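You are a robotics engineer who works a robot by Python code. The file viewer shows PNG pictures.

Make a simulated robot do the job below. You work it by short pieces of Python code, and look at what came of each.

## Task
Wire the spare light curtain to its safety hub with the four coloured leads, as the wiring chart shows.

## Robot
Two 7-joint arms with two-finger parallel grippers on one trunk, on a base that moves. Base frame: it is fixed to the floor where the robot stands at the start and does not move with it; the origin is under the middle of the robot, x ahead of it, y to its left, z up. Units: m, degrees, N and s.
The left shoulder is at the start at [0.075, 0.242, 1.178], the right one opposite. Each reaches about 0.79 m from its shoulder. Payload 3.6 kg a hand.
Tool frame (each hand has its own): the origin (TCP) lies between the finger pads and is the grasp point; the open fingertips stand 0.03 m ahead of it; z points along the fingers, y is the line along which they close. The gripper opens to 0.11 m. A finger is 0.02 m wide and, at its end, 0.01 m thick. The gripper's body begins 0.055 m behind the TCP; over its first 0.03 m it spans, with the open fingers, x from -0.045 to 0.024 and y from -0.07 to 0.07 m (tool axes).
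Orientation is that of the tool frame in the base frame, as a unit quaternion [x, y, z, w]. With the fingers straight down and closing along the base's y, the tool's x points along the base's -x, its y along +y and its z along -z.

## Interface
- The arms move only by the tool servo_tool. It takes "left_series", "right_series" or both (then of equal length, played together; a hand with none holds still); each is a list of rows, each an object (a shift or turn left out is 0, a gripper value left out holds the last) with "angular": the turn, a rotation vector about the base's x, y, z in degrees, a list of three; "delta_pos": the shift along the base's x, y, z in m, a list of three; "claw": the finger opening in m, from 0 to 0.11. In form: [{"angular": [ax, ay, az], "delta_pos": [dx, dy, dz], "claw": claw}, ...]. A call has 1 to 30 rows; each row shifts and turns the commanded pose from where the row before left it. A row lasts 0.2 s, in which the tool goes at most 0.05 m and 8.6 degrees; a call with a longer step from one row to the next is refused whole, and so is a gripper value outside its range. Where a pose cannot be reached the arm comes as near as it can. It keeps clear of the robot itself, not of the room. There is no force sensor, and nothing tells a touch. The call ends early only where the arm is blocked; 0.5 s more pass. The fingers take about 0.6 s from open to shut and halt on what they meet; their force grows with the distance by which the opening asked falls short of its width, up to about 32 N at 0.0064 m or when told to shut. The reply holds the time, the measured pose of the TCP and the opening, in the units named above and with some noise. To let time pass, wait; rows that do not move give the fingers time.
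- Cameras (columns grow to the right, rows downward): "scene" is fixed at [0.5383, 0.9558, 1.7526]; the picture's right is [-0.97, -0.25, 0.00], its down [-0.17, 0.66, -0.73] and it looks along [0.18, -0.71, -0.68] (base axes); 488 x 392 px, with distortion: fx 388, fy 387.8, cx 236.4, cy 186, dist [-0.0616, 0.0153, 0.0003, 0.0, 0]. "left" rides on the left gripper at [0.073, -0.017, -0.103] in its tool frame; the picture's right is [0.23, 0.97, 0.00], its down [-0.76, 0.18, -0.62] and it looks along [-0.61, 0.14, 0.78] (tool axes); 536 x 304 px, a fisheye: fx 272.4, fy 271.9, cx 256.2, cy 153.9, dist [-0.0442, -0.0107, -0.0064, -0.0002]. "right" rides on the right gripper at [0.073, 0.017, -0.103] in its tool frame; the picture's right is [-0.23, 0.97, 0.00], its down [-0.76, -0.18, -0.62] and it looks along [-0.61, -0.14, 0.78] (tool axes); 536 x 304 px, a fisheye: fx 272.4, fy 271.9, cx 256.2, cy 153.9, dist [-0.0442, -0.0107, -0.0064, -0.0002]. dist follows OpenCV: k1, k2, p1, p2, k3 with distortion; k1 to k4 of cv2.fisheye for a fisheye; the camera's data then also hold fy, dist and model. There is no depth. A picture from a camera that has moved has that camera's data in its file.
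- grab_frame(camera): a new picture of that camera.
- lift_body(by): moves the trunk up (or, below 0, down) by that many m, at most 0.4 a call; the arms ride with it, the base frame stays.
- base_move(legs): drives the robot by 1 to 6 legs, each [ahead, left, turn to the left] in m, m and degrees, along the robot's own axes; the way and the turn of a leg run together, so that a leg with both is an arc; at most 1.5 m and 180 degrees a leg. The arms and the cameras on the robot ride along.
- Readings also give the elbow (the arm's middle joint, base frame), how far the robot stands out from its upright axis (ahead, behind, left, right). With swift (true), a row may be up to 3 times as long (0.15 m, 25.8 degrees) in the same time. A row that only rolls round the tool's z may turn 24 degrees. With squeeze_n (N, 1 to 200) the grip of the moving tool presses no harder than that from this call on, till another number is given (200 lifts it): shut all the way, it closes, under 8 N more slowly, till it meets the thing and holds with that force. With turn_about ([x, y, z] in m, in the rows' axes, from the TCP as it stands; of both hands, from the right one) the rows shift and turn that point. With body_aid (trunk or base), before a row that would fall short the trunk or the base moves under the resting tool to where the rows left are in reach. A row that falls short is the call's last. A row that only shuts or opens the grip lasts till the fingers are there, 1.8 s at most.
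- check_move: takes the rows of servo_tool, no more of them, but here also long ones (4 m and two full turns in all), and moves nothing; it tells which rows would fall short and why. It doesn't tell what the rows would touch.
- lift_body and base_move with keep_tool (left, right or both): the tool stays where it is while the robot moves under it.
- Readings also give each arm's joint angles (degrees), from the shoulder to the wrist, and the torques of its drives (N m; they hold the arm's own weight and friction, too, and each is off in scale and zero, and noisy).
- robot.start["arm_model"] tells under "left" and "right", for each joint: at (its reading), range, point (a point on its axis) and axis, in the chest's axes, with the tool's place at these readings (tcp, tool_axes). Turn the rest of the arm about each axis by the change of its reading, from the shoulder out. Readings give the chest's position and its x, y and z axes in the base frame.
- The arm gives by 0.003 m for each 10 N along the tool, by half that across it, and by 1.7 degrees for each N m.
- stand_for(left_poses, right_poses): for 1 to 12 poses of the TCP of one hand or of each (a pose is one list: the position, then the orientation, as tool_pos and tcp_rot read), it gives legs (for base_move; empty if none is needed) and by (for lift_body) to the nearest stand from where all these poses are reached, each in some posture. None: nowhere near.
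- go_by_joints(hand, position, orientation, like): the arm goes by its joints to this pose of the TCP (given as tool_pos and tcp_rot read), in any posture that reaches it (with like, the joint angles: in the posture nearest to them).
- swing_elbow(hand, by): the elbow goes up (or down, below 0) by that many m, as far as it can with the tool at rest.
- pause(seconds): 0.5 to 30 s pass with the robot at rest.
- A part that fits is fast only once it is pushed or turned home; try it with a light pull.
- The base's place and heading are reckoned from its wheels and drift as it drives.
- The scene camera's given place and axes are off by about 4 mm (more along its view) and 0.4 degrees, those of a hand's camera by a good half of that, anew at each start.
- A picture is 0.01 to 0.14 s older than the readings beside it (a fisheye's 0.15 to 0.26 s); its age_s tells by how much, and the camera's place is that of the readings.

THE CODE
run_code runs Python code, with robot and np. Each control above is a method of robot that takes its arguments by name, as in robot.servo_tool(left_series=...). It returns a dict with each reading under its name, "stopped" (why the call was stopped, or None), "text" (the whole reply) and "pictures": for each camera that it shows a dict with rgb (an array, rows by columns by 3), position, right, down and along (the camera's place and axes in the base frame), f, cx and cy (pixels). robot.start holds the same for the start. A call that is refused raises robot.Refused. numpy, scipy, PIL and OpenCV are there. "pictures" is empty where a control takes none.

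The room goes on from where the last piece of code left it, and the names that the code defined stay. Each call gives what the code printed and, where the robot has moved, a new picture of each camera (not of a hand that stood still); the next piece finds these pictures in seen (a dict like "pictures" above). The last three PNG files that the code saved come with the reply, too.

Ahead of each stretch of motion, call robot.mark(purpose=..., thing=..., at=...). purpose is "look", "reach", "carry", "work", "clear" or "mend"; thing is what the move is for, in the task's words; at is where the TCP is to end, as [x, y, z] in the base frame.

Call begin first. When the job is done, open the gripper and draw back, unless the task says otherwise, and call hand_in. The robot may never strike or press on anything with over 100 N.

Request:
begin()

```text
The code runs in /workdir/runs/start0.
time_s: 0.0
left_tool_pos: [0.3283, 0.2487, 1.2828]
left_tcp_rot: [-0.001, 1.0, -0.001, 0.001]
left_gripper_width: 0.1099
left_joint angles: [159.0, 52.8, -103.6, 110.8, -97.7, 140.8, -172.5]
left_joint torques: [8.3, -4.82, 4.52, -4.0, -0.05, 0.02, -0.06]
left_elbow: [0.1855, 0.4711, 1.359]
right_tool_pos: [0.3442, -0.0464, 1.3005]
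right_tcp_rot: [0.001, 1.0, 0.0, -0.001]
right_gripper_width: 0.1099
right_joint angles: [144.6, 18.9, -85.7, 92.8, -92.6, 131.8, -146.4]
right_joint torques: [11.33, 1.75, 4.48, -4.31, 0.01, 0.03, -0.09]
right_elbow: [0.2838, -0.3167, 1.3989]
trunk travel left (down, up): [-0.294, 0.469]
robot x, y, heading: [0.0005, 0.0009, -0.0]
stands out: [0.402, 0.28, 0.543, 0.376]
chest position: [0.0556, -0.0007, 1.1808]
chest axes: [[0.9882, 0.0, -0.1529], [0.0, 1.0, -0.0001], [0.1529, 0.0001, 0.9882]]
at 0 s; pictures: scene, right, left
```

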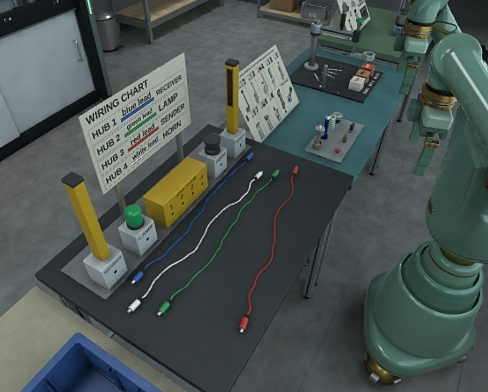

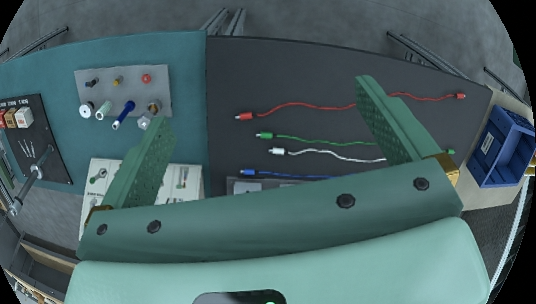

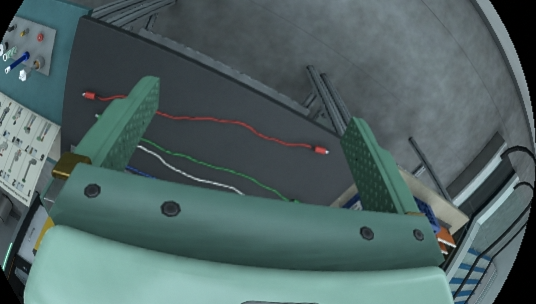

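```python
import numpy as np, cv2
from PIL import Image
s=robot.start
print(s.keys())
for k,v in s.items():
    if k not in('pictures','text'): print(k,v)
for c,p in s['pictures'].items():
    print(c,{k:v for k,v in p.items() if k!='rgb'})
im=Image.fromarray(s['pictures']['scene']['rgb'])
im.crop((30,30,330,350)).resize((1200,1280),Image.LANCZOS).save('sc.png')
```

```text
dict_keys(['stopped', 'text', 'time_s', 'left_tool_pos', 'left_tcp_rot', 'left_gripper_width', 'left_joint angles', 'left_joint torques', 'left_elbow', 'right_tool_pos', 'right_tcp_rot', 'right_gripper_width', 'right_joint angles', 'right_joint torques', 'right_elbow', 'trunk travel left (down, up)', 'robot x, y, heading', 'stands out', 'chest position', 'chest axes', 'pictures', 'arm_model'])
stopped None
time_s 0.0
left_tool_pos [0.3283, 0.2487, 1.2828]
left_tcp_rot [-0.001, 1.0, -0.001, 0.001]
left_gripper_width 0.1099
left_joint angles [159.0, 52.8, -103.6, 110.8, -97.7, 140.8, -172.5]
left_joint torques [8.3, -4.82, 4.52, -4.0, -0.05, 0.02, -0.06]
left_elbow [0.1855, 0.4711, 1.359]
right_tool_pos [0.3442, -0.0464, 1.3005]
right_tcp_rot [0.001, 1.0, 0.0, -0.001]
right_gripper_width 0.1099
right_joint angles [144.6, 18.9, -85.7, 92.8, -92.6, 131.8, -146.4]
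right_joint torques [11.33, 1.75, 4.48, -4.31, 0.01, 0.03, -0.09]
right_elbow [0.2838, -0.3167, 1.3989]
trunk travel left (down, up) [-0.294, 0.469]
robot x, y, heading [0.0005, 0.0009, -0.0]
stands out [0.402, 0.28, 0.543, 0.376]
chest position [0.0556, -0.0007, 1.1808]
chest axes [[0.9882, 0.0, -0.1529], [0.0, 1.0, -0.0001], [0.1529, 0.0001, 0.9882]]
arm_model {'left': {'at': [158.99, 52.82, -103.63, 110.84, -97.7, 140.77, -172.46], 'range': [[-66.0, 170.0], [-23.0, 147.0], [-147.0, 147.0], [2.0, 144.0], [-164.0, 164.0], [-164.0, 164.0], [-172.0, 172.0]], 'point': [[0.0194, 0.1736, 0.0002], [0.0194, 0.2416, 0.0002], [0.0397, 0.3162, 0.0531], [0.1015, 0.473, 0.1949], [0.1483, 0.4119, 0.2534], [0.2242, 0.2489, 0.331], [0.2326, 0.2488, 0.2766]], 'axis': [[0.0, -1.0, -0.0001], [-0.9337, -0.0001, 0.3582], [-0.2165, -0.7966, -0.5644], [0.8402, 0.1424, -0.5233], [-0.3878, 0.8324, -0.396], [0.034, 0.8594, 0.5102], [-0.1532, 0.0014, 0.9882]], 'slides': [False, False, False, False, False, False, False], 'tcp': [0.2533, 0.2486, 0.1432], 'tool_axes': [[-0.9882, -0.0022, -0.1532], [-0.002, 1.0, -0.0018], [0.1532, -0.0014, -0.9882]]}, 'right': {'at': [144.58, 18.88, -85.68, 92.83, -92.57, 131.83, -146.43], 'range': [[-66.0, 170.0], [-23.0, 147.0], [-147.0, 147.0], [2.0, 144.0], [-164.0, 164.0], [-164.0, 164.0], [-172.0, 172.0]], 'point': [[0.0194, -0.1738, 0.0002], [0.0194, -0.2418, 0.0002], [0.0707, -0.2721, 0.0724], [0.1941, -0.3153, 0.2498], [0.2193, -0.235, 0.2974], [0.2385, -0.0474, 0.35], [0.2469, -0.0473, 0.2956]], 'axis': [[0.0, -1.0, -0.0001], [0.8152, 0.0001, -0.5792], [0.548, -0.3236, 0.7713], [-0.827, -0.0713, 0.5577], [0.0983, 0.9583, 0.2683], [-0.3976, 0.7215, -0.5669], [0.152, 0.0004, -0.9884]], 'slides': [False, False, False, False, False, False, False], 'tcp': [0.2674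, -0.0473, 0.1622], 'tool_axes': [[-0.9884, -0.0005, -0.152], [-0.0005, 1.0, 0.0003], [0.152, 0.0004, -0.9884]]}}
scene {'position': array([0.5383, 0.9558, 1.7526]), 'right': array([-0.9688, -0.248 ,  0.    ]), 'down': array([-0.1682,  0.6572, -0.7347]), 'along': array([ 0.1822, -0.7118, -0.6784]), 'f': 388.0, 'cx': 236.4, 'cy': 186.0, 'fy': 387.8, 'dist': array([-0.0616,  0.0153,  0.0003,  0.    ,  0.    ]), 'model': 'radial', 'age_s': 0.109}
right {'position': array([ 0.2734, -0.0297,  1.403 ]), 'right': array([ 0.2279,  0.9737, -0.0018]), 'down': array([ 0.7614, -0.1769,  0.6237]), 'along': array([ 0.607 , -0.1436, -0.7816]), 'f': 272.4, 'cx': 256.2, 'cy': 153.9, 'fy': 271.9, 'dist': array([-0.0442, -0.0107, -0.0064, -0.0002]), 'model': 'fisheye', 'age_s': 0.175}
left {'position': array([0.2559, 0.2325, 1.3863]), 'right': array([-0.2275,  0.9737, -0.0028]), 'down': array([0.7615, 0.1797, 0.6228]), 'along': array([ 0.607 ,  0.1396, -0.7824]), 'f': 272.4, 'cx': 256.2, 'cy': 153.9, 'fy': 271.9, 'dist': array([-0.0442, -0.0107, -0.0064, -0.0002]), 'model': 'fisheye', 'age_s': 0.239}
at 0 s; pictures: sc.png
```

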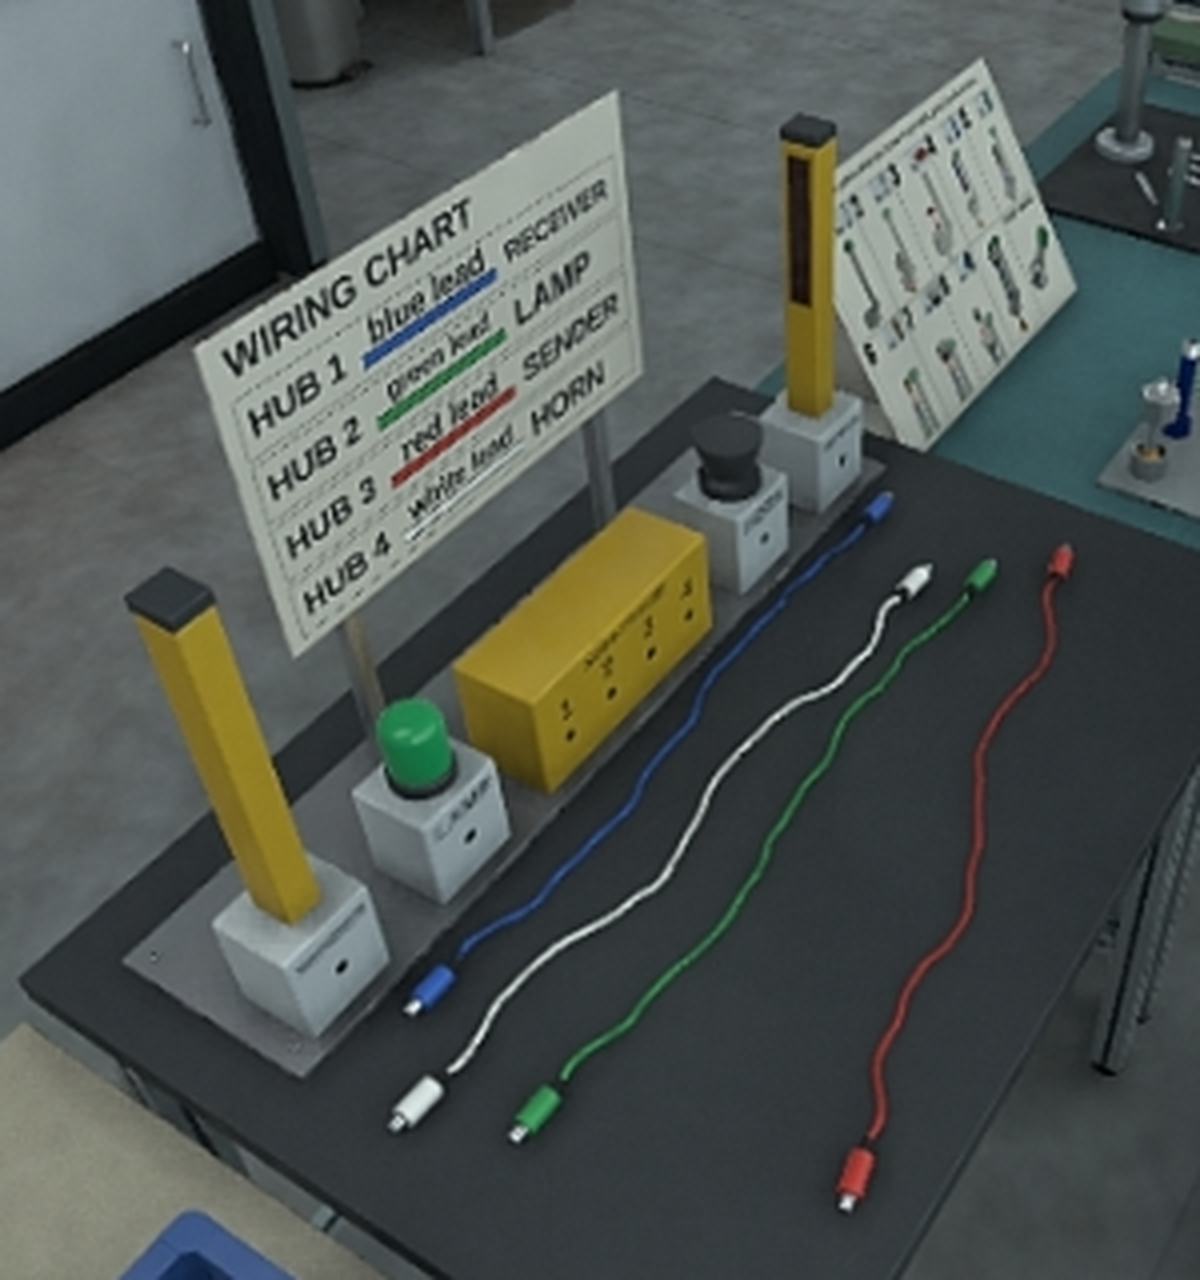

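```python
from scipy.spatial.transform import Rotation as Rot
def grab(cam,n=1):
    ps=[robot.grab_frame(camera=cam)['pictures'][cam] for _ in range(n)]
    p=dict(ps[-1]); p['rgb']=np.mean([q['rgb'].astype(float) for q in ps],0)
    for k in('position','right','down','along'): p[k]=np.mean([q[k] for q in ps],0)
    return p
def ray(p,u,v):
    K=np.array([[p['f'],0,p['cx']],[0,p['fy'],p['cy']],[0,0,1.]])
    pt=np.array([[[u,v]]],float)
    if p['model']=='fisheye':
        x,y=(u-p['cx'])/p['f'],(v-p['cy'])/p['fy']; td=np.hypot(x,y); k=p['dist']; t=td
        for _ in range(30):
            t-= (t*(1+k[0]*t**2+k[1]*t**4+k[2]*t**6+k[3]*t**8)-td)/(1+3*k[0]*t**2+5*k[1]*t**4+7*k[2]*t**6+9*k[3]*t**8)
        d=np.array([np.sin(t)*x/max(td,1e-9),np.sin(t)*y/max(td,1e-9),np.cos(t)])
    else:
        x,y=cv2.undistortPoints(pt,K,np.array(p['dist']))[0,0]; d=np.array([x,y,1.])
    d=d[0]*p['right']+d[1]*p['down']+d[2]*p['along']
    return d/np.linalg.norm(d)
def proj(p,X):
    X=np.atleast_2d(X)-p['position']
    c=np.stack([X@p['right'],X@p['down'],X@p['along']],-1); k=p['dist']
    if p['model']=='fisheye':
        r=np.hypot(c[:,0],c[:,1]); t=np.arctan2(r,c[:,2]); td=t*(1+k[0]*t**2+k[1]*t**4+k[2]*t**6+k[3]*t**8)
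        x=td*c[:,0]/np.maximum(r,1e-12);y=td*c[:,1]/np.maximum(r,1e-12)
    else:
        a=c[:,0]/c[:,2];b=c[:,1]/c[:,2];r2=a*a+b*b;f=1+k[0]*r2+k[1]*r2**2+k[4]*r2**3
        x=a*f+2*k[2]*a*b+k[3]*(r2+2*a*a);y=b*f+k[2]*(r2+2*b*b)+2*k[3]*a*b
    return np.squeeze(np.stack([p['f']*x+p['cx'],p['fy']*y+p['cy']],-1))
def onz(p,u,v,z):
    d=ray(p,u,v);return p['position']+d*(z-p['position'][2])/d[2]
def tri(obs):
    A=np.zeros((3,3));b=np.zeros(3)
    for p,u,v in obs:
        d=ray(p,u,v);M=np.eye(3)-np.outer(d,d);A+=M;b+=M@p['position']
    X=np.linalg.solve(A,b)
    return X,[np.round(proj(p,X)-[u,v],1) for p,u,v in obs]
def zoom(p,box,sc,name,gam=1.0,marks=None,step=10):
    x0,y0,x1,y1=box
    a=np.clip(p['rgb'],0,255).astype(np.float32)/255
    a=a**gam
    M=np.array([[sc,0,-x0*sc],[0,sc,-y0*sc]],float)
    o=cv2.warpAffine(a,M,(int((x1-x0)*sc),int((y1-y0)*sc)),flags=cv2.INTER_CUBIC)
    o=np.ascontiguousarray((np.clip(o,0,1)*255).astype(np.uint8))
    for x in range(int(np.ceil(x0/step))*step,x1,step):
        X=int((x-x0)*sc);cv2.line(o,(X,0),(X,8),(255,255,0),1);cv2.putText(o,str(x),(X-12,20),0,0.4,(255,255,0),1)
    for y in range(int(np.ceil(y0/step))*step,y1,step):
        Y=int((y-y0)*sc);cv2.line(o,(0,Y),(8,Y),(255,255,0),1);cv2.putText(o,str(y),(10,Y+4),0,0.4,(255,255,0),1)
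    if marks is not None:
        for m in np.atleast_2d(marks):
            cv2.drawMarker(o,(int(round((m[0]-x0)*sc)),int(round((m[1]-y0)*sc))),(255,0,255),cv2.MARKER_CROSS,9,1)
    if name: Image.fromarray(o).save(name)
    return o
S0=grab('scene',12);L0=grab('left',8);R0=grab('right',8)
zoom(S0,(60,190,200,330),8,'a.png',0.8)
zoom(S0,(170,110,310,230),8,'b.png',0.8)
zoom(R0,(190,20,500,200),4,'c.png',0.8,step=20)
```

```text
at 0 s; pictures: a.png, b.png, c.png
```

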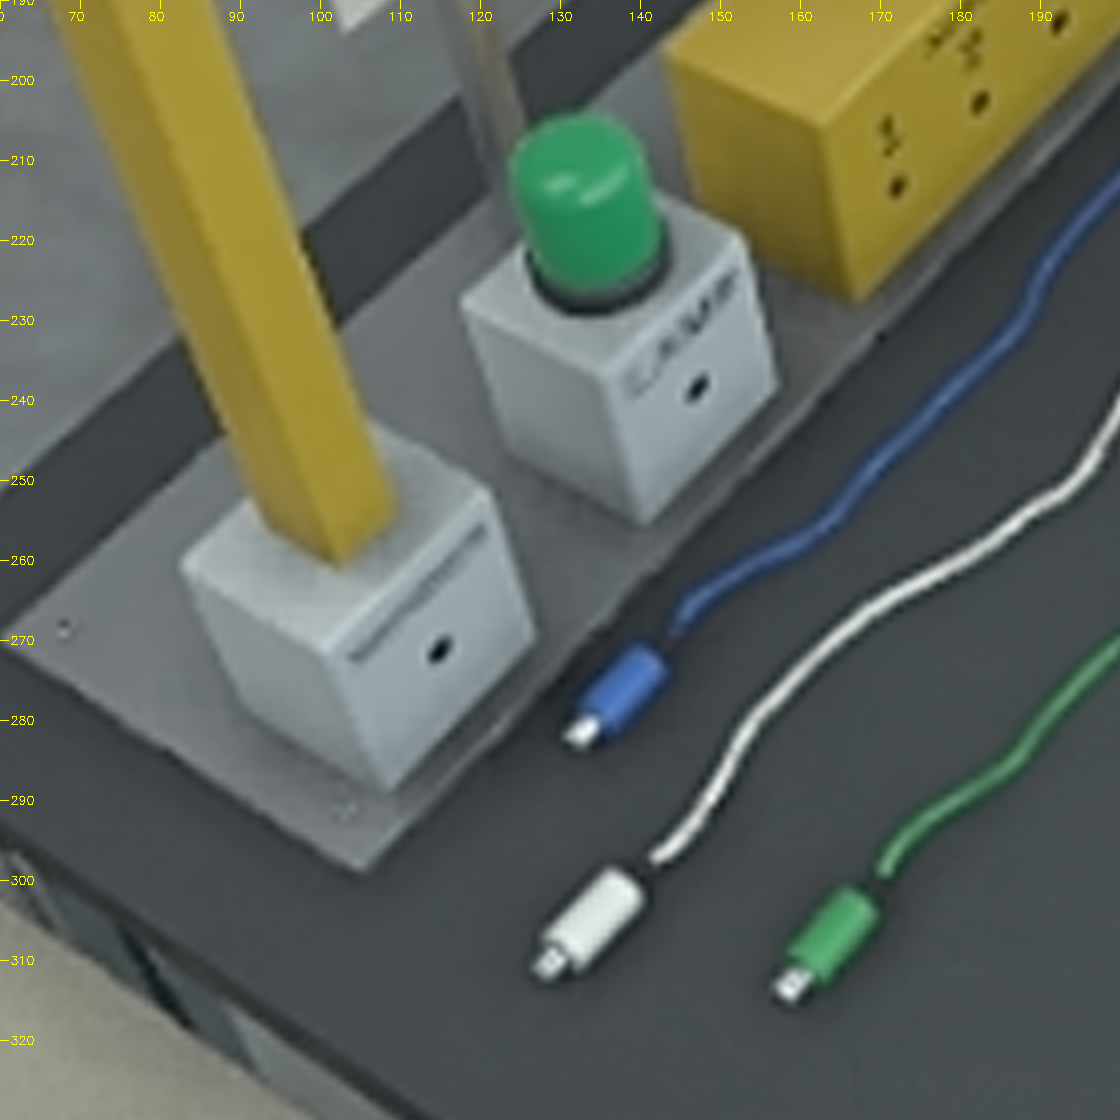

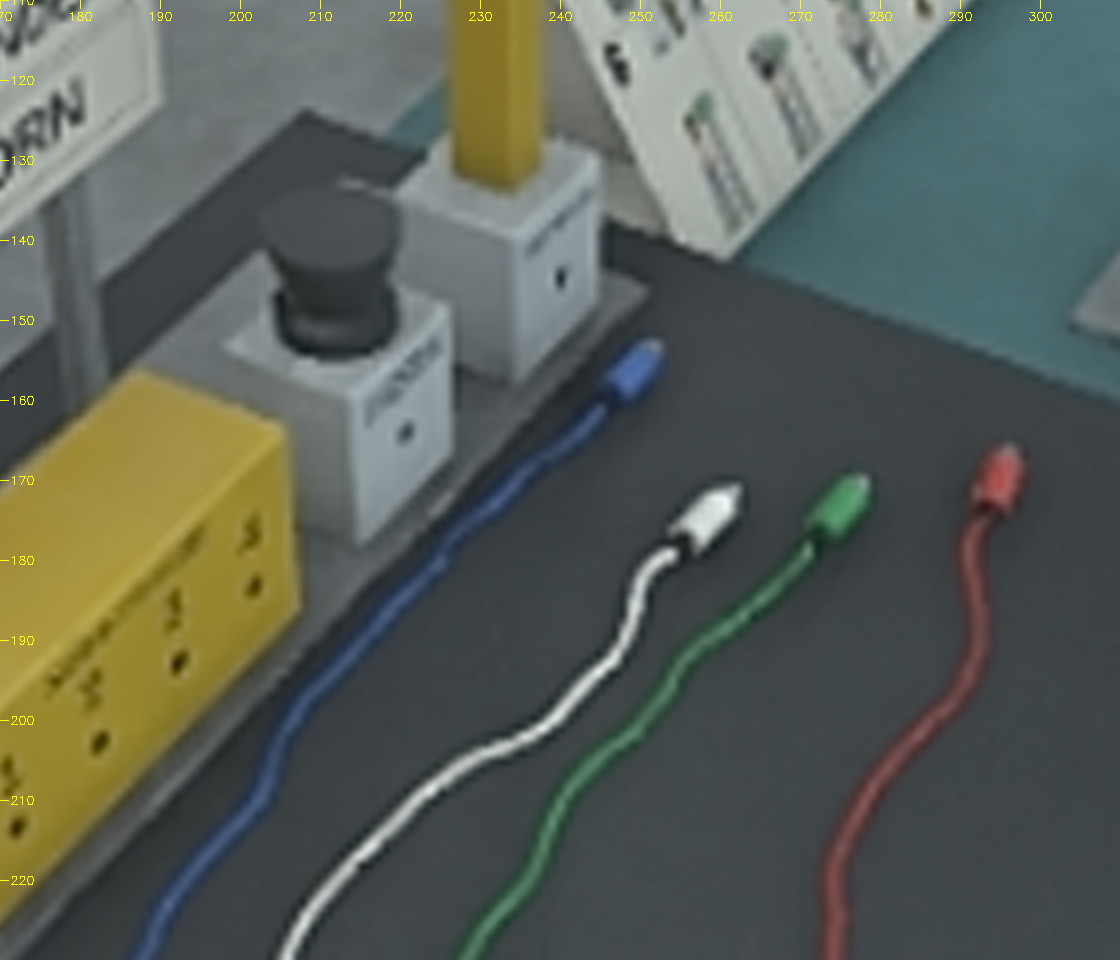

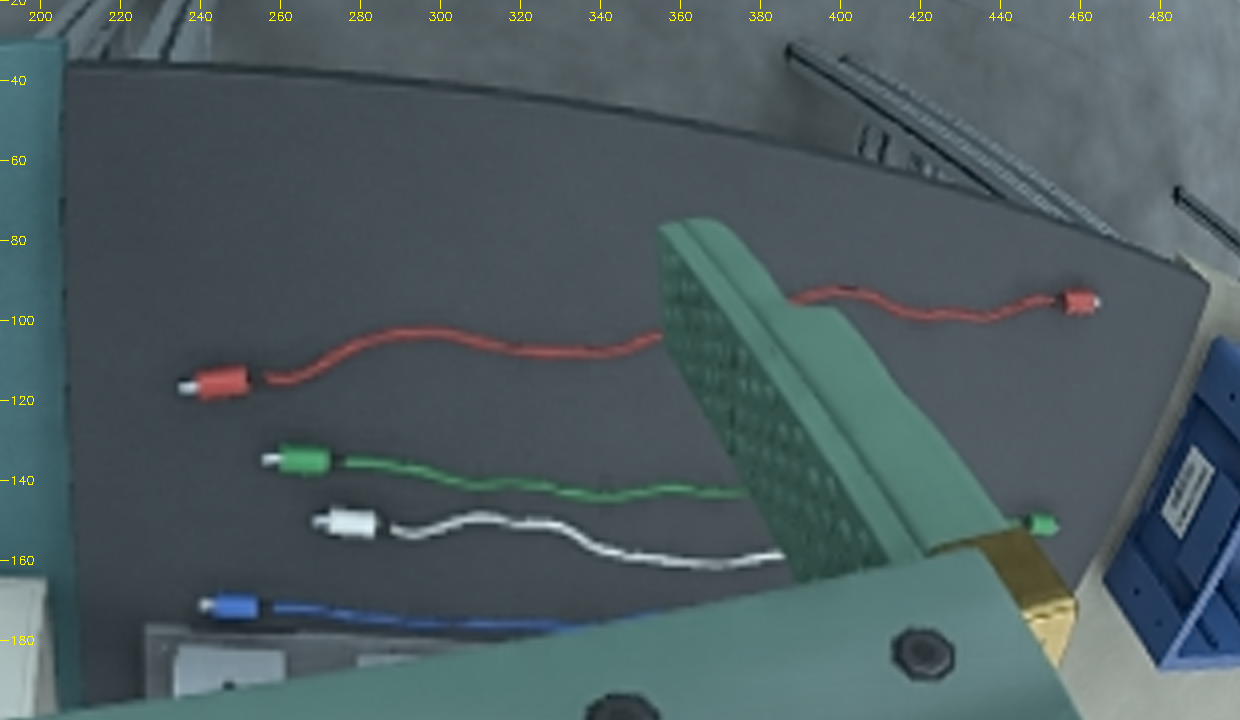

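```python
zoom(L0,(60,40,370,220),4,'a.png',0.8,step=20)
zoom(S0,(220,290,280,350),10,'b.png',0.8)
print('red R',tri([(S0,294.7,170.3),(R0,245.5,115.5),(L0,89.5,96)]))
print('red R',tri([(S0,294.7,170.3),(R0,245.5,115.5)]))
print('green R',tri([(S0,274.8,173.6),(R0,266,135)]))
print('white R',tri([(S0,258,174.8),(R0,278,150.7)]))
print('blue R',tri([(S0,249.2,157),(R0,249,171.7)]))
print('sender socket',tri([(S0,240.1,144.5),(R0,247,191.3)]))
print('green L',tri([(S0,164.2,307),(R0,450.5,151)]))
print('red L',tri([(S0,244.3,322.7),(R0,460,95.5),(L0,320,150)]))
```

```text
red R (array([ 0.595556  , -0.13340192,  0.83728399]), [array([0.8, 1.1]), array([-0.3,  1.5]), array([-0.4,  0.4])])
red R (array([ 0.59572182, -0.13361546,  0.83818664]), [array([0.8, 0.9]), array([-0.4,  1.8])])
green R (array([ 0.6628271 , -0.09739518,  0.83825428]), [array([0.7, 0.9]), array([-0.4,  1.6])])
white R (array([ 0.72024299, -0.07699689,  0.83715156]), [array([0.7, 0.9]), array([-0.4,  1.6])])
blue R (array([ 0.77475844, -0.16982631,  0.83703351]), [array([0.5, 0.7]), array([-0.3,  1.1])])
sender socket (array([ 0.81377859, -0.18506862,  0.87590121]), [array([0.6, 1.1]), array([-0.4,  1.6])])
green L (array([0.84872345, 0.49610303, 0.83825707]), [array([0.6, 0.7]), array([-0.1,  0.7])])
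red L (array([0.63460721, 0.48768554, 0.83855076]), [array([1.1, 1.2]), array([-0.2,  0. ]), array([-0.8,  1.3])])
at 0 s; pictures: a.png, b.png
```

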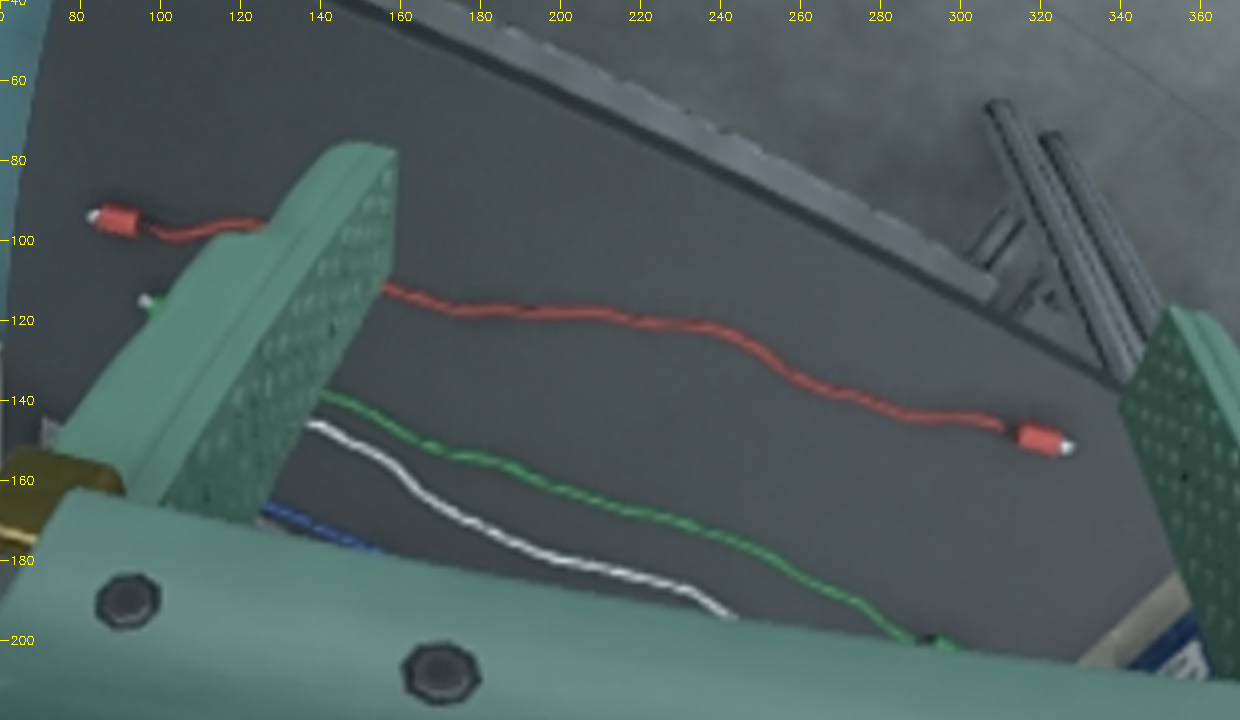

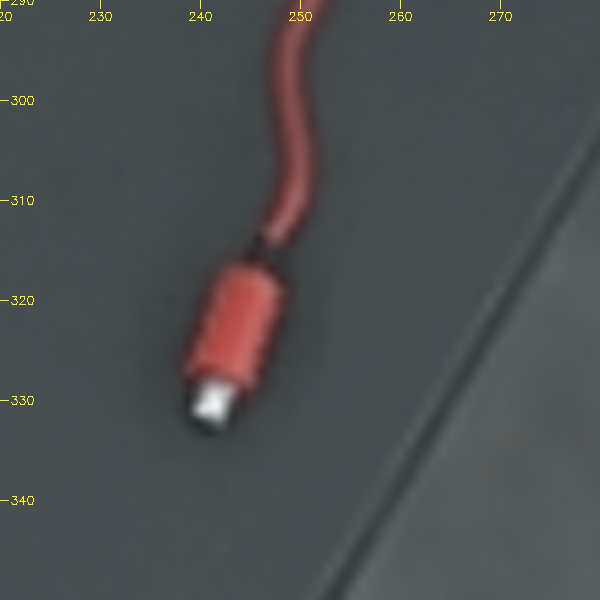

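```python
np.set_printoptions(precision=4,suppress=True,linewidth=150)
def ortho(p,z,xr,yr,res,name=None,gam=0.8,marks=None,step=0.05):
    # top view: up = +x, left = +y
    xs=np.arange(xr[1],xr[0],-res);ys=np.arange(yr[1],yr[0],-res)
    X,Y=np.meshgrid(xs,ys,indexing='ij')
    uv=proj(p,np.stack([X.ravel(),Y.ravel(),np.full(X.size,z)],-1)).reshape(X.shape+(2,)).astype(np.float32)
    o=cv2.remap((np.clip(p['rgb'],0,255).astype(np.float32)/255)**gam,uv[...,0],uv[...,1],cv2.INTER_CUBIC)
    o=np.ascontiguousarray((np.clip(o,0,1)*255).astype(np.uint8))
    for x in np.arange(np.ceil(xr[0]/step)*step,xr[1],step):
        r=int((xr[1]-x)/res);cv2.line(o,(0,r),(10,r),(255,255,0),1);cv2.putText(o,'%.3f'%x,(12,r+4),0,0.4,(255,255,0),1)
    for y in np.arange(np.ceil(yr[0]/step)*step,yr[1],step):
        c=int((yr[1]-y)/res);cv2.line(o,(c,0),(c,10),(255,255,0),1);cv2.putText(o,'%.3f'%y,(c-18,22),0,0.4,(255,255,0),1)
    if marks is not None:
        for m in np.atleast_2d(marks):
            cv2.drawMarker(o,(int(round((yr[1]-m[1])/res)),int(round((xr[1]-m[0])/res))),(255,0,255),cv2.MARKER_CROSS,9,1)
    if name: Image.fromarray(o).save(name)
    return o
ortho(S0,0.838,(0.35,1.25),(-0.4,0.8),0.001,'a.png')
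for n,uv in dict(recv_bl=(108.5,288.7),recv_br=(127,269.5),recv_back=(90.5,277),lamp_bl=(140.3,255.5),lamp_br=(157.3,238.5),hub_bl=(166.5,228),hub_br=(207.5,186),horn_bl=(214.7,178),horn_br=(226.7,165.5),send_bl=(234.3,158),send_br=(245,147),plate1=(105,298),plate2=(251,146)).items():
    print(n,onz(S0,*uv,0.834))
```

```text
recv_bl [1.0212 0.4799 0.834 ]
recv_br [0.9999 0.4089 0.834 ]
recv_back [1.0886 0.4587 0.834 ]
lamp_bl [0.9838 0.3535 0.834 ]
lamp_br [0.9604 0.2809 0.834 ]
hub_bl [0.949  0.2341 0.834 ]
hub_br [0.8828 0.017  0.834 ]
horn_bl [ 0.8705 -0.0296  0.834 ]
horn_br [ 0.8476 -0.1076  0.834 ]
send_bl [ 0.8315 -0.1576  0.834 ]
send_br [ 0.8083 -0.2348  0.834 ]
plate1 [1.0166 0.5086 0.834 ]
plate2 [ 0.7869 -0.247   0.834 ]
at 0 s; pictures: a.png
```

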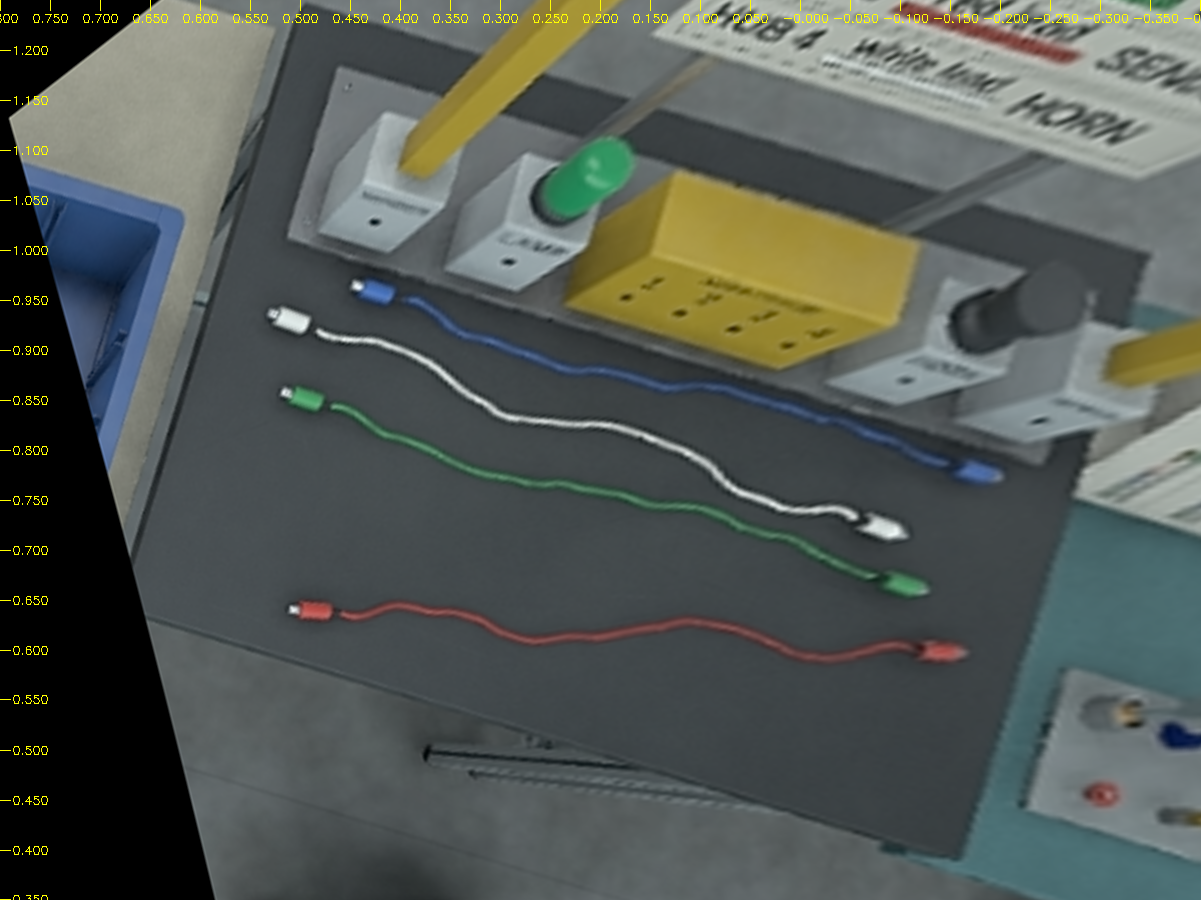

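```python
A0=np.radians(-16.6)
N=np.array([np.cos(A0),np.sin(A0),0]);T=np.array([-np.sin(A0),np.cos(A0),0]);Z=np.array([0,0,1.])
O=np.array([0.916,0.1255,0])
def W(n,t,z): return O+n*N+t*T+z*Z
def P(X): X=np.array(X)-O; return np.array([X@N,X@T,X@Z])
def onn(p,u,v,n=0):
    d=ray(p,u,v);return p['position']+d*(n-(p['position']-O)@N)/(d@N)
socks=dict(recv=(114.9,271.3),lamp=(147.2,238.6),h1=(172.1,213.4),h2=(182.5,202.8),h3=(192.4,192.8),h4=(201.8,183.2),horn=(220.7,163.9),send=(240.1,144.5))
for k,uv in socks.items(): print(k,P(onn(S0,*uv)))
for k,uv in dict(recvTL=(100.8,271.5),recvTR=(120.7,251.2),lampTL=(135.5,237),hubTL=(162.7,206),hubTR=(205.7,163.8),hornTL=(214.5,159.3),sendTL=(234,139)).items(): print(k,P(onn(S0,*uv)))
zt=P(onn(S0,100.8,271.5))[2]
for k,uv in dict(postFL=(102.7,261),postFR=(109.7,254),postBL=(93,256),boxBL=(82.7,260.7)).items(): print(k,P(onz(S0,*uv,zt)))
plugs=dict(bL=(138,276),wL=(134.3,304.5),gL=(164.2,307),rL=(243.5,322.7),bR=(249.2,157),wR=(258,174.8),gR=(274.8,173.6),rR=(294.7,170.3))
for k,uv in plugs.items(): print(k,P(onz(S0,*uv,0.838)))
print('robot',P([0,0,0]))
zoom(S0,(260,0,488,392),3.5,'a.png',0.6,step=20)
zoom(L0,(0,0,536,304),2.5,'b.png',0.6,step=40)
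def toolR(yaw,tilt,roll=0):
    # yaw: heading of the plug axis (deg, base), tilt: fingers lean toward that heading; roll about the plug axis
    R=Rot.from_euler('z',yaw,degrees=True)*Rot.from_euler('x',roll,degrees=True)*Rot.from_euler('y',-tilt,degrees=True)*Rot.from_quat([0,1,0,0])
    return R
print(toolR(0,20).as_matrix())
def pose(p,R): return [float(x) for x in p]+[float(x) for x in R.as_quat()]
a=np.degrees(A0)
Lp=[pose(W(-0.03,t,0.895),toolR(a,20)) for t in(0.335,0.2,-0.025,-0.075)]+[pose(W(n,t,0.86),toolR(a+90,20)) for n,t in((-0.045,0.296),(-0.095,0.36),(-0.37,0.27))]
Rp=[pose(W(-0.03,t,0.895),toolR(a,20)) for t in(-0.335,-0.2,0.025,0.075)]+[pose(W(n,t,0.86),toolR(a-90,20)) for n,t in((-0.05,-0.32),(-0.235,-0.34))]
print(robot.stand_for(left_poses=Lp,right_poses=Rp)['text'])
```

```text
recv [0.     0.3329 0.8704]
lamp [0.     0.1979 0.8699]
h1 [-0.      0.0792  0.8697]
h2 [0.     0.025  0.8699]
h3 [ 0.     -0.0293  0.8698]
h4 [ 0.     -0.0836  0.8701]
horn [ 0.     -0.2021  0.8709]
send [ 0.     -0.3384  0.8701]
recvTL [-0.      0.3709  0.916 ]
recvTR [0.     0.2958 0.9182]
lampTL [0.     0.2365 0.9169]
hubTL [0.     0.1128 0.9322]
hubTR [ 0.     -0.1131  0.9342]
hornTL [ 0.     -0.165   0.9175]
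sendTL [ 0.     -0.2941  0.923 ]
postFL [0.0199 0.3441 0.916 ]
postFR [0.0205 0.3174 0.916 ]
postBL [0.0543 0.3459 0.916 ]
boxBL [0.0665 0.3715 0.916 ]
bL [-0.0446  0.2975  0.838 ]
wL [-0.0957  0.3705  0.838 ]
gL [-0.1676  0.3351  0.838 ]
rL [-0.3672  0.2662  0.838 ]
bR [-0.0479 -0.3253  0.838 ]
wR [-0.1256 -0.2524  0.838 ]
gR [-0.1743 -0.2893  0.838 ]
rR [-0.2282 -0.3431  0.838 ]
robot [-0.842 -0.382  0.   ]
[[-0.9397  0.      0.342 ]
 [ 0.      1.      0.    ]
 [-0.342   0.     -0.9397]]
legs: None
by: None
at 0 s; pictures: scene, a.png, b.png
```

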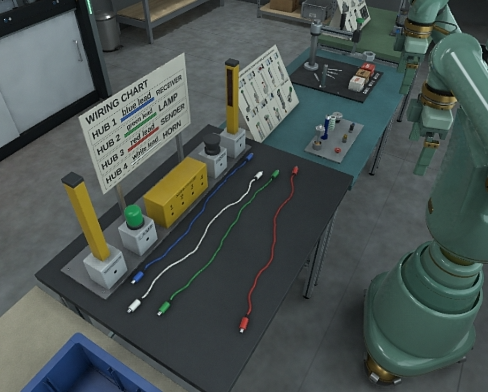

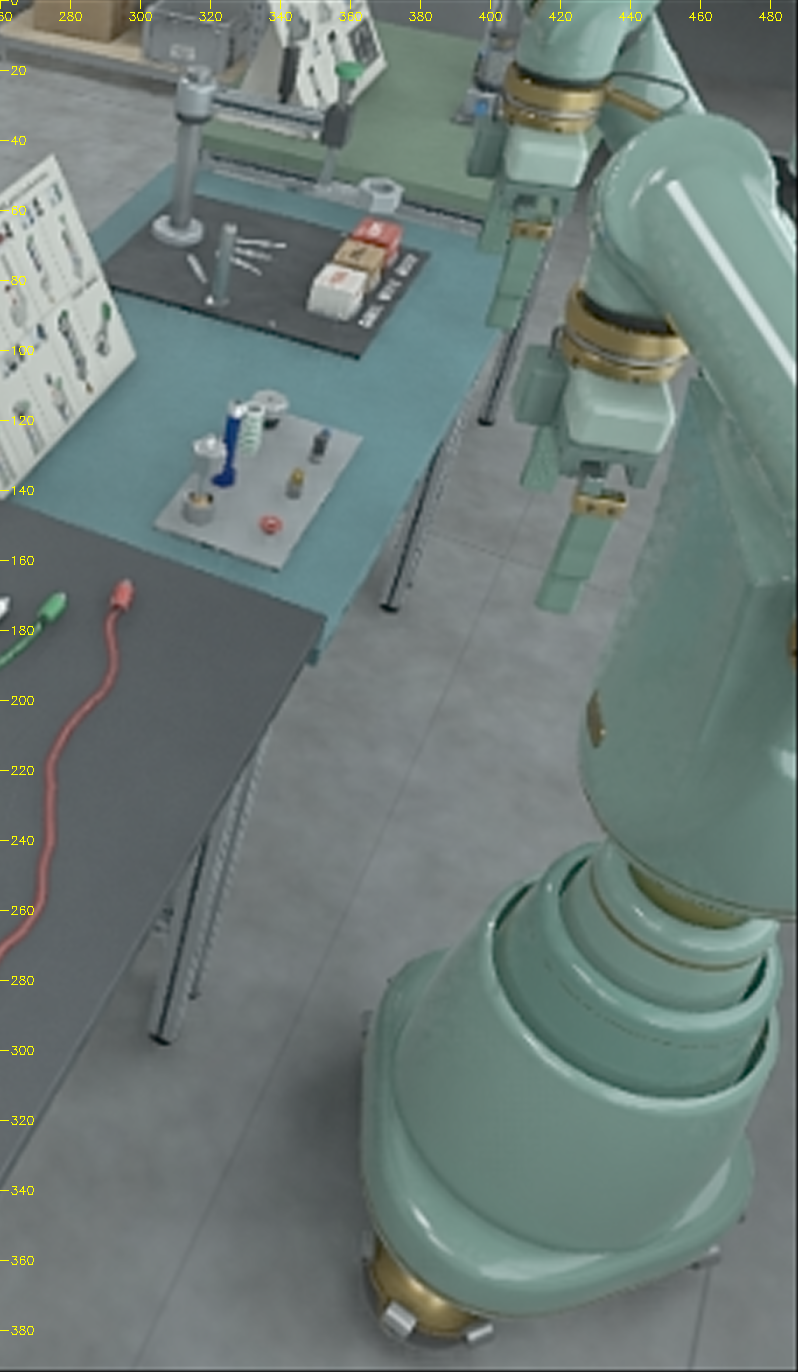

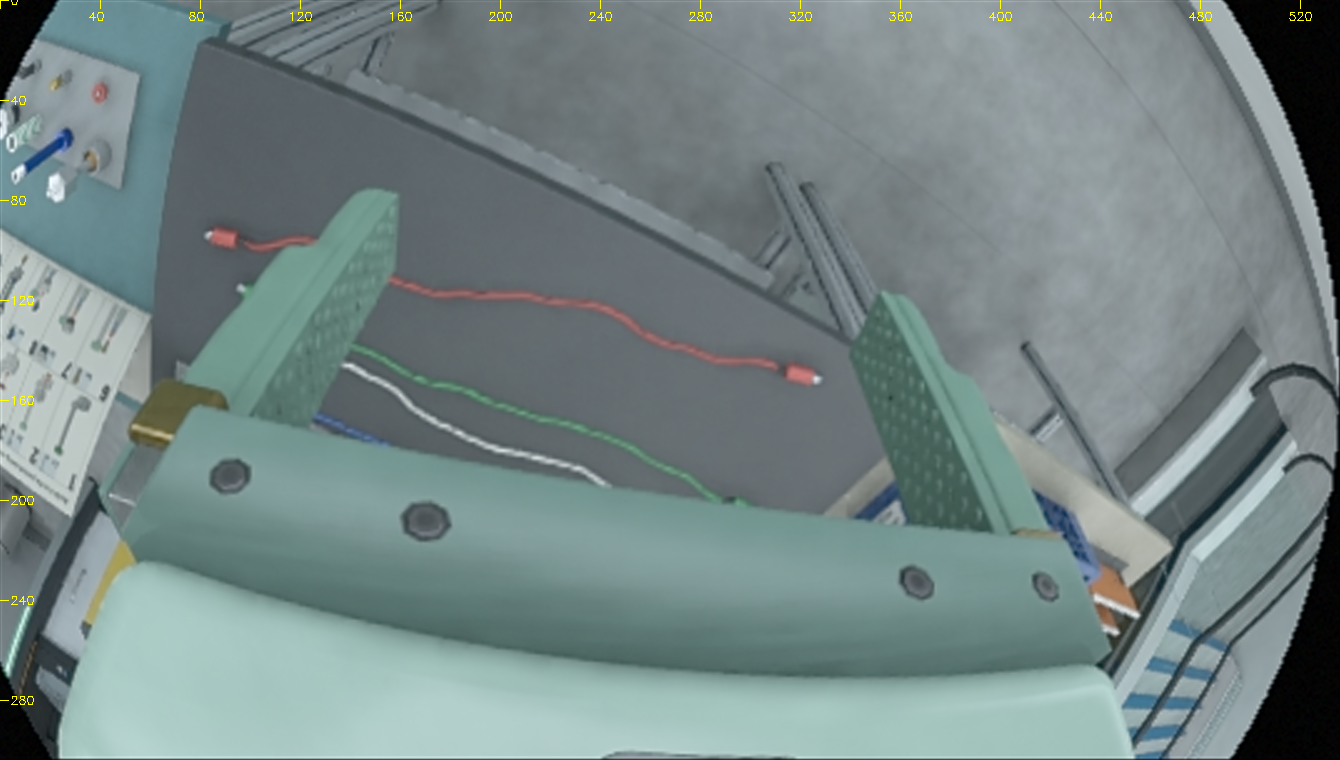

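```python
from scipy.optimize import least_squares
AM=robot.start['arm_model']
def fk(h,q,full=False):
    m=AM[h];R=np.eye(3);p=np.zeros(3);pts=[];axs=[]
    for i in range(7):
        ax=np.array(m['axis'][i]);ax=ax/np.linalg.norm(ax);pt=np.array(m['point'][i]);th=np.radians(q[i]-m['at'][i])
        K=np.array([[0,-ax[2],ax[1]],[ax[2],0,-ax[0]],[-ax[1],ax[0],0]]);Ri=np.eye(3)+np.sin(th)*K+(1-np.cos(th))*K@K
        pts.append(R@pt+p);axs.append(R@ax)
        p=p+R@(pt-Ri@pt);R=R@Ri
    X=R@np.array(m['tcp'])+p;Rt=R@np.array(m['tool_axes']).T
    return (X,Rt,np.array(pts),np.array(axs)) if full else (X,Rt)
cp=np.array(robot.start['chest position']);cR=np.array(robot.start['chest axes']).T
for h in('left','right'):
    X,Rt,pts,axs=fk(h,robot.start[h+'_joint angles'],True);print(cp+cR@X,robot.start[h+'_tool_pos']);print((pts@cR.T+cp))
    print('zero',fk(h,np.zeros(7),True))
print('legs',P(onz(S0,306,297,0)),P(onz(S0,315,284,0)),P(onz(L0,308,66,0)),P(onz(L0,323,74,0)),P(onz(R0,388,33,0)))
print('edge',P(onz(S0,352.5,176.5,0.828)),P(onz(S0,253,348,0.828)),P(onz(S0,35,276,0.828)))
print('wheel',onz(S0,382,375,0.05),onz(S0,461,357,0.05),onz(S0,365,293,0.05))
print('rail',tri([(L0,141,29),(R0,232,33)]), P(tri([(L0,308,110),(R0,408,58)])[0]))
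def ony(p,u,v,y):
    d=ray(p,u,v);return p['position']+d*(y-p['position'][1])/d[1]
for uv in((426,215),(430,190),(437,160),(433,240),(416,255),(400,265),(373,300),(363,320)): print(uv,ony(S0,*uv,0.03))
```

```text
[0.3278 0.2478 1.2838] [0.3283, 0.2487, 1.2828]
[[0.0748 0.1729 1.178 ]
 [0.0748 0.2409 1.178 ]
 [0.103  0.3155 1.2272]
 [0.1857 0.4722 1.3579]
 [0.2409 0.4112 1.4087]
 [0.3277 0.2482 1.4739]
 [0.3277 0.2481 1.4188]]
zero (array([ 0.0195,  0.2414, -0.7898]), array([[-1.    , -0.0002,  0.0002],
       [-0.0002,  1.    , -0.0001],
       [-0.0002, -0.0001, -1.    ]]), array([[ 0.0194,  0.1736,  0.0002],
       [ 0.0194,  0.2416,  0.0002],
       [ 0.0194,  0.2416, -0.0935],
       [ 0.0486,  0.2415, -0.3118],
       [ 0.0195,  0.2415, -0.404 ],
       [ 0.0195,  0.2414, -0.5998],
       [ 0.0195,  0.2415, -0.6548]]), array([[ 0.    , -1.    , -0.0001],
       [ 1.    , -0.0001,  0.0004],
       [-0.0003,  0.    ,  1.    ],
       [ 0.0001, -1.    ,  0.    ],
       [-0.0002,  0.0001,  1.    ],
       [ 0.    , -0.8659,  0.5002],
       [-0.0002,  0.0001,  1.    ]]))
[ 0.345  -0.0481  1.3004] [0.3442, -0.0464, 1.3005]
[[ 0.0748 -0.1745  1.178 ]
 [ 0.0748 -0.2425  1.1781]
 [ 0.1365 -0.2728  1.2416]
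 [ 0.2855 -0.3161  1.3981]
 [ 0.3178 -0.2358  1.4413]
 [ 0.3449 -0.0483  1.4904]
 [ 0.345  -0.0481  1.4353]]
zero (array([ 0.0196, -0.2417, -0.7898]), array([[-1.    , -0.    ,  0.0004],
       [-0.0001,  1.    ,  0.0003],
       [-0.0004,  0.0002, -1.    ]]), array([[ 0.0194, -0.1738,  0.0002],
       [ 0.0194, -0.2418,  0.0002],
       [ 0.0194, -0.2418, -0.0934],
       [ 0.0487, -0.2417, -0.3118],
       [ 0.0196, -0.2417, -0.4041],
       [ 0.0196, -0.2416, -0.5998],
       [ 0.0196, -0.2416, -0.6549]]), array([[ 0.    , -1.    , -0.0001],
       [-1.    ,  0.    , -0.0005],
       [ 0.0005,  0.0002, -1.    ],
       [ 0.    , -1.    , -0.0002],
       [ 0.0004,  0.0002, -1.    ],
       [ 0.0002, -0.8658, -0.5004],
       [ 0.0004,  0.0003, -1.    ]]))
legs [-0.3579 -0.4057  0.    ] [-0.3674 -0.5013  0.    ] [-0.3706  0.3991 -0.    ] [-0.3772  0.4977  0.    ] [-0.3616  0.4141  0.    ]
edge [-0.4192 -0.4314  0.828 ] [-0.4181  0.3073  0.828 ] [0.2137 0.4487 0.828 ]
wheel [0.0929 0.1738 0.05  ] [-0.2558  0.0117  0.05  ] [ 0.1733 -0.2231  0.05  ]
rail (array([ 0.4983, -0.1633,  0.4067]), [array([-0.6, -6.2]), array([3.4, 5.7])]) [-0.3079  0.3627  0.3794]
(426, 215) [0.1716 0.03   0.8868]
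(430, 190) [0.1925 0.03   0.9879]
(437, 160) [0.2091 0.03   1.0968]
(433, 240) [0.1159 0.03   0.7825]
(416, 255) [0.1428 0.03   0.6946]
(400, 265) [0.1768 0.03   0.6262]
(373, 300) [0.2118 0.03   0.3791]
(363, 320) [0.2147 0.03   0.216 ]
at 0 s; pictures: none, as the robot has not moved
```

```python
def ik(h,X,R,q0,cpos,cRm,w=0.002):
    rng=np.array(AM[h]['range'])
    Xc=cRm.T@(X-cpos);Rc=cRm.T@R.as_matrix()
    mid=rng.mean(1);half=(rng[:,1]-rng[:,0])/2
    def f(q):
        x,r=fk(h,q)
        return np.r_[(x-Xc)*10,Rot.from_matrix(r@Rc.T).as_rotvec()*2,w*5*((q-mid)/half)**5,w*(q-q0)/100]
    r=least_squares(f,np.clip(q0,rng[:,0]+.1,rng[:,1]-.1),bounds=(rng[:,0],rng[:,1]))
    return r.x,np.linalg.norm(r.fun[:3])/10,np.degrees(np.linalg.norm(r.fun[3:6])/2)
Rb=Rot.from_euler('z',a,degrees=True).as_matrix()
def test(nb,tb,dz=0,tilt=20):
    cpos=W(nb,tb,0)+Rb@cp+[0,0,dz];cRm=Rb@cR
    for h,lst in(('left',[(-0.03,t,0.89,0) for t in(0.335,0.2,-0.03,-0.083)]+[(-0.07,-0.083,0.9,0),(-0.045,0.296,0.86,90),(-0.095,0.37,0.86,90),(-0.168,0.335,0.86,90),(-0.367,0.266,0.86,105)]),
                 ('right',[(-0.03,t,0.89,0) for t in(-0.335,-0.2,0.025,0.08)]+[(-0.07,0.08,0.9,0),(-0.048,-0.325,0.86,-90),(-0.125,-0.25,0.86,-90),(-0.174,-0.29,0.86,-90),(-0.228,-0.343,0.86,-75)])):
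        for n,t,z,y in lst:
            q,e,ea=ik(h,W(n,t,z),toolR(a+y,tilt),np.array(robot.start[h+'_joint angles']),cpos,cRm)
            el=P(cpos+cRm@fk(h,q,True)[2][3])
            print(h,(n,t,y),np.round(q),round(e,4),round(ea,1),'elbow',np.round(el,2))
test(-0.63,0)
print(robot.stand_for(left_poses=Lp[:4],right_poses=Rp[:4])['text'])
print(robot.stand_for(left_poses=Lp)['text'])
print(robot.stand_for(right_poses=Rp)['text'])
```

```text
left (-0.03, 0.335, 0) [ 102.   49. -115.   85. -116.   60. -155.] 0.0 0.0 elbow [-0.33  0.46  1.18]
left (-0.03, 0.2, 0) [ 101.   34. -113.   87. -124.   66. -137.] 0.0 0.0 elbow [-0.28  0.39  1.18]
left (-0.03, -0.03, 0) [  97.   -2. -110.   62. -123.   75. -130.] 0.0 0.0 elbow [-0.25  0.2   1.16]
left (-0.03, -0.083, 0) [  93.  -13. -107.   47. -125.   78. -136.] 0.0 0.0 elbow [-0.26  0.14  1.14]
left (-0.07, -0.083, 0) [  97.   -8. -109.   64. -126.   80. -124.] 0.0 0.0 elbow [-0.25  0.17  1.16]
left (-0.045, 0.296, 90) [  96.   30. -113.   68. -128.   95.  -76.] 0.0 0.0 elbow [-0.27  0.37  1.15]
left (-0.095, 0.37, 90) [  97.   45. -114.   84. -132.   93.  -74.] 0.0 0.0 elbow [-0.32  0.44  1.16]
left (-0.168, 0.335, 90) [  99.   51. -117.  105. -138.   97.  -61.] 0.0 0.0 elbow [-0.34  0.47  1.17]
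left (-0.367, 0.266, 105) [  96.   51. -125.  142. -148.  107.  -14.] 0.0 0.0 elbow [-0.34  0.47  1.15]
right (-0.03, -0.335, 0) [ 102.   49. -115.   85. -116.   60. -154.] 0.0 0.0 elbow [-0.33 -0.46  1.18]
right (-0.03, -0.2, 0) [ 101.   34. -114.   87. -124.   67. -137.] 0.0 0.0 elbow [-0.28 -0.39  1.18]
right (-0.03, 0.025, 0) [  97.   -2. -111.   62. -123.   74. -130.] 0.0 0.0 elbow [-0.24 -0.21  1.16]
right (-0.03, 0.08, 0) [  93.  -13. -107.   48. -124.   78. -135.] 0.0 0.0 elbow [-0.26 -0.15  1.14]
right (-0.07, 0.08, 0) [  97.   -8. -109.   64. -126.   80. -124.] 0.0 0.0 elbow [-0.25 -0.17  1.16]
right (-0.048, -0.325, -90) [  96.   33. -113.   70. -128.   94.  -78.] 0.0 0.0 elbow [-0.28 -0.39  1.15]
right (-0.125, -0.25, -90) [  99.   34. -116.   93. -131.   98.  -57.] 0.0 0.0 elbow [-0.28 -0.39  1.17]
right (-0.174, -0.29, -90) [ 100.   44. -118.  106. -137.   99.  -54.] 0.0 0.0 elbow [-0.31 -0.44  1.17]
right (-0.228, -0.343, -75) [ 100.   61. -120.  122. -148.   97.  -66.] 0.0 0.0 elbow [-0.38 -0.5   1.17]
legs: [[0.375, 0.15, 0.0]]
by: 0.0
legs: [[0.375, 0.225, 0.0], [0.0, 0.0, -30.0]]
by: 0.1
legs: [[0.3, 0.3, 0.0]]
by: -0.1
at 0 s; pictures: scene
```

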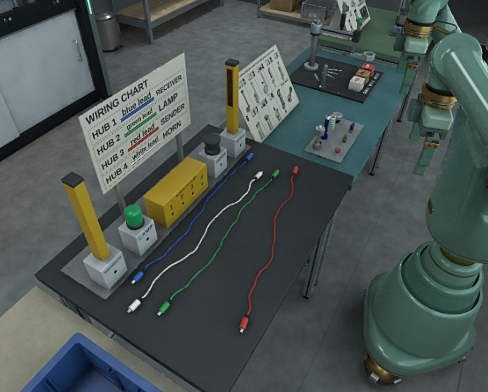

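```python
tgt=W(-0.635,0,0)
th=A0
v=Rot.from_euler('z',-th/2).apply(tgt)/np.sinc(th/2/np.pi)
print(tgt,v)
robot.mark(purpose='reach',thing='the four coloured leads',at=[float(x) for x in tgt+Rb@np.array([0.3442,-0.0464,1.3005])])
r=robot.base_move(legs=[[float(v[0]),float(v[1]),float(a)]])
print(r['text'])
```

```text
[0.3075 0.3069 0.    ] [0.2609 0.3493 0.    ]
time_s: 3.4
left_tool_pos: [0.6914, 0.4441, 1.2824]
left_tcp_rot: [0.148, 0.989, -0.001, -0.001]
left_gripper_width: 0.1099
left_joint angles: [158.9, 52.8, -103.6, 110.9, -97.6, 140.7, -172.4]
left_joint torques: [8.4, -4.84, 4.58, -3.86, -0.02, 0.02, -0.06]
left_elbow: [0.6168, 0.6961, 1.3589]
right_tool_pos: [0.6205, 0.1578, 1.2998]
right_tcp_rot: [0.149, 0.989, 0.0, -0.002]
right_gripper_width: 0.1099
right_joint angles: [144.6, 18.8, -85.7, 92.7, -92.6, 131.9, -146.5]
right_joint torques: [11.45, 1.54, 4.6, -4.19, 0.03, 0.0, -0.07]
right_elbow: [0.4871, -0.0831, 1.3969]
trunk travel left (down, up): [-0.294, 0.469]
robot x, y, heading: [0.3033, 0.2984, -17.2]
stands out: [0.403, 0.277, 0.544, 0.375]
chest position: [0.3564, 0.2863, 1.1815]
chest axes: [[0.9445, -0.2904, -0.1535], [0.2938, 0.9559, -0.0006], [0.1469, -0.0446, 0.9882]]
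at 3 s; pictures: scene, right, left
```

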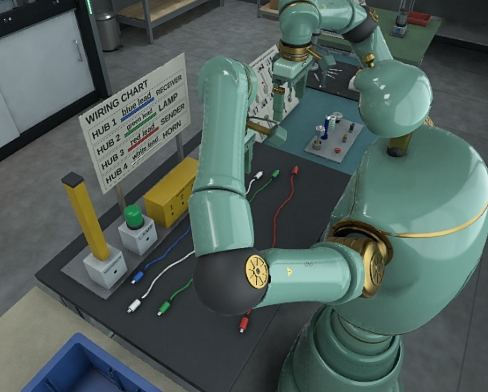

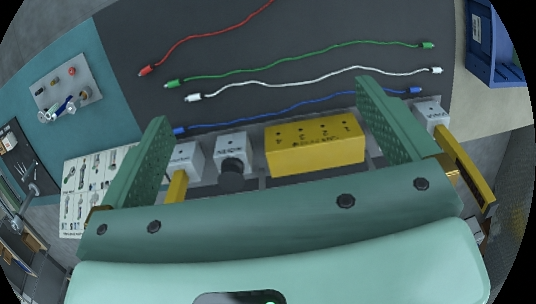

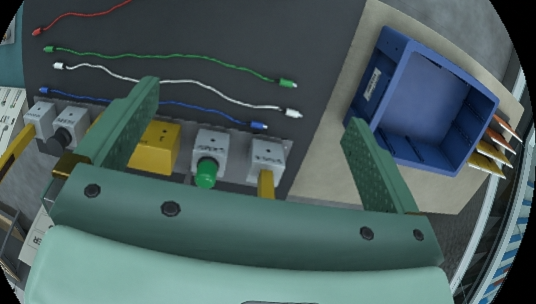

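```python
L1=grab('left',10);R1=grab('right',10);S1=grab('scene',6)
zoom(R1,(125,55,305,195),7,'a.png',0.8)
zoom(R1,(290,25,470,165),7,'b.png',0.8)
zoom(L1,(140,65,320,205),7,'c.png',0.8)
```

```text
at 3 s; pictures: a.png, b.png, c.png
```

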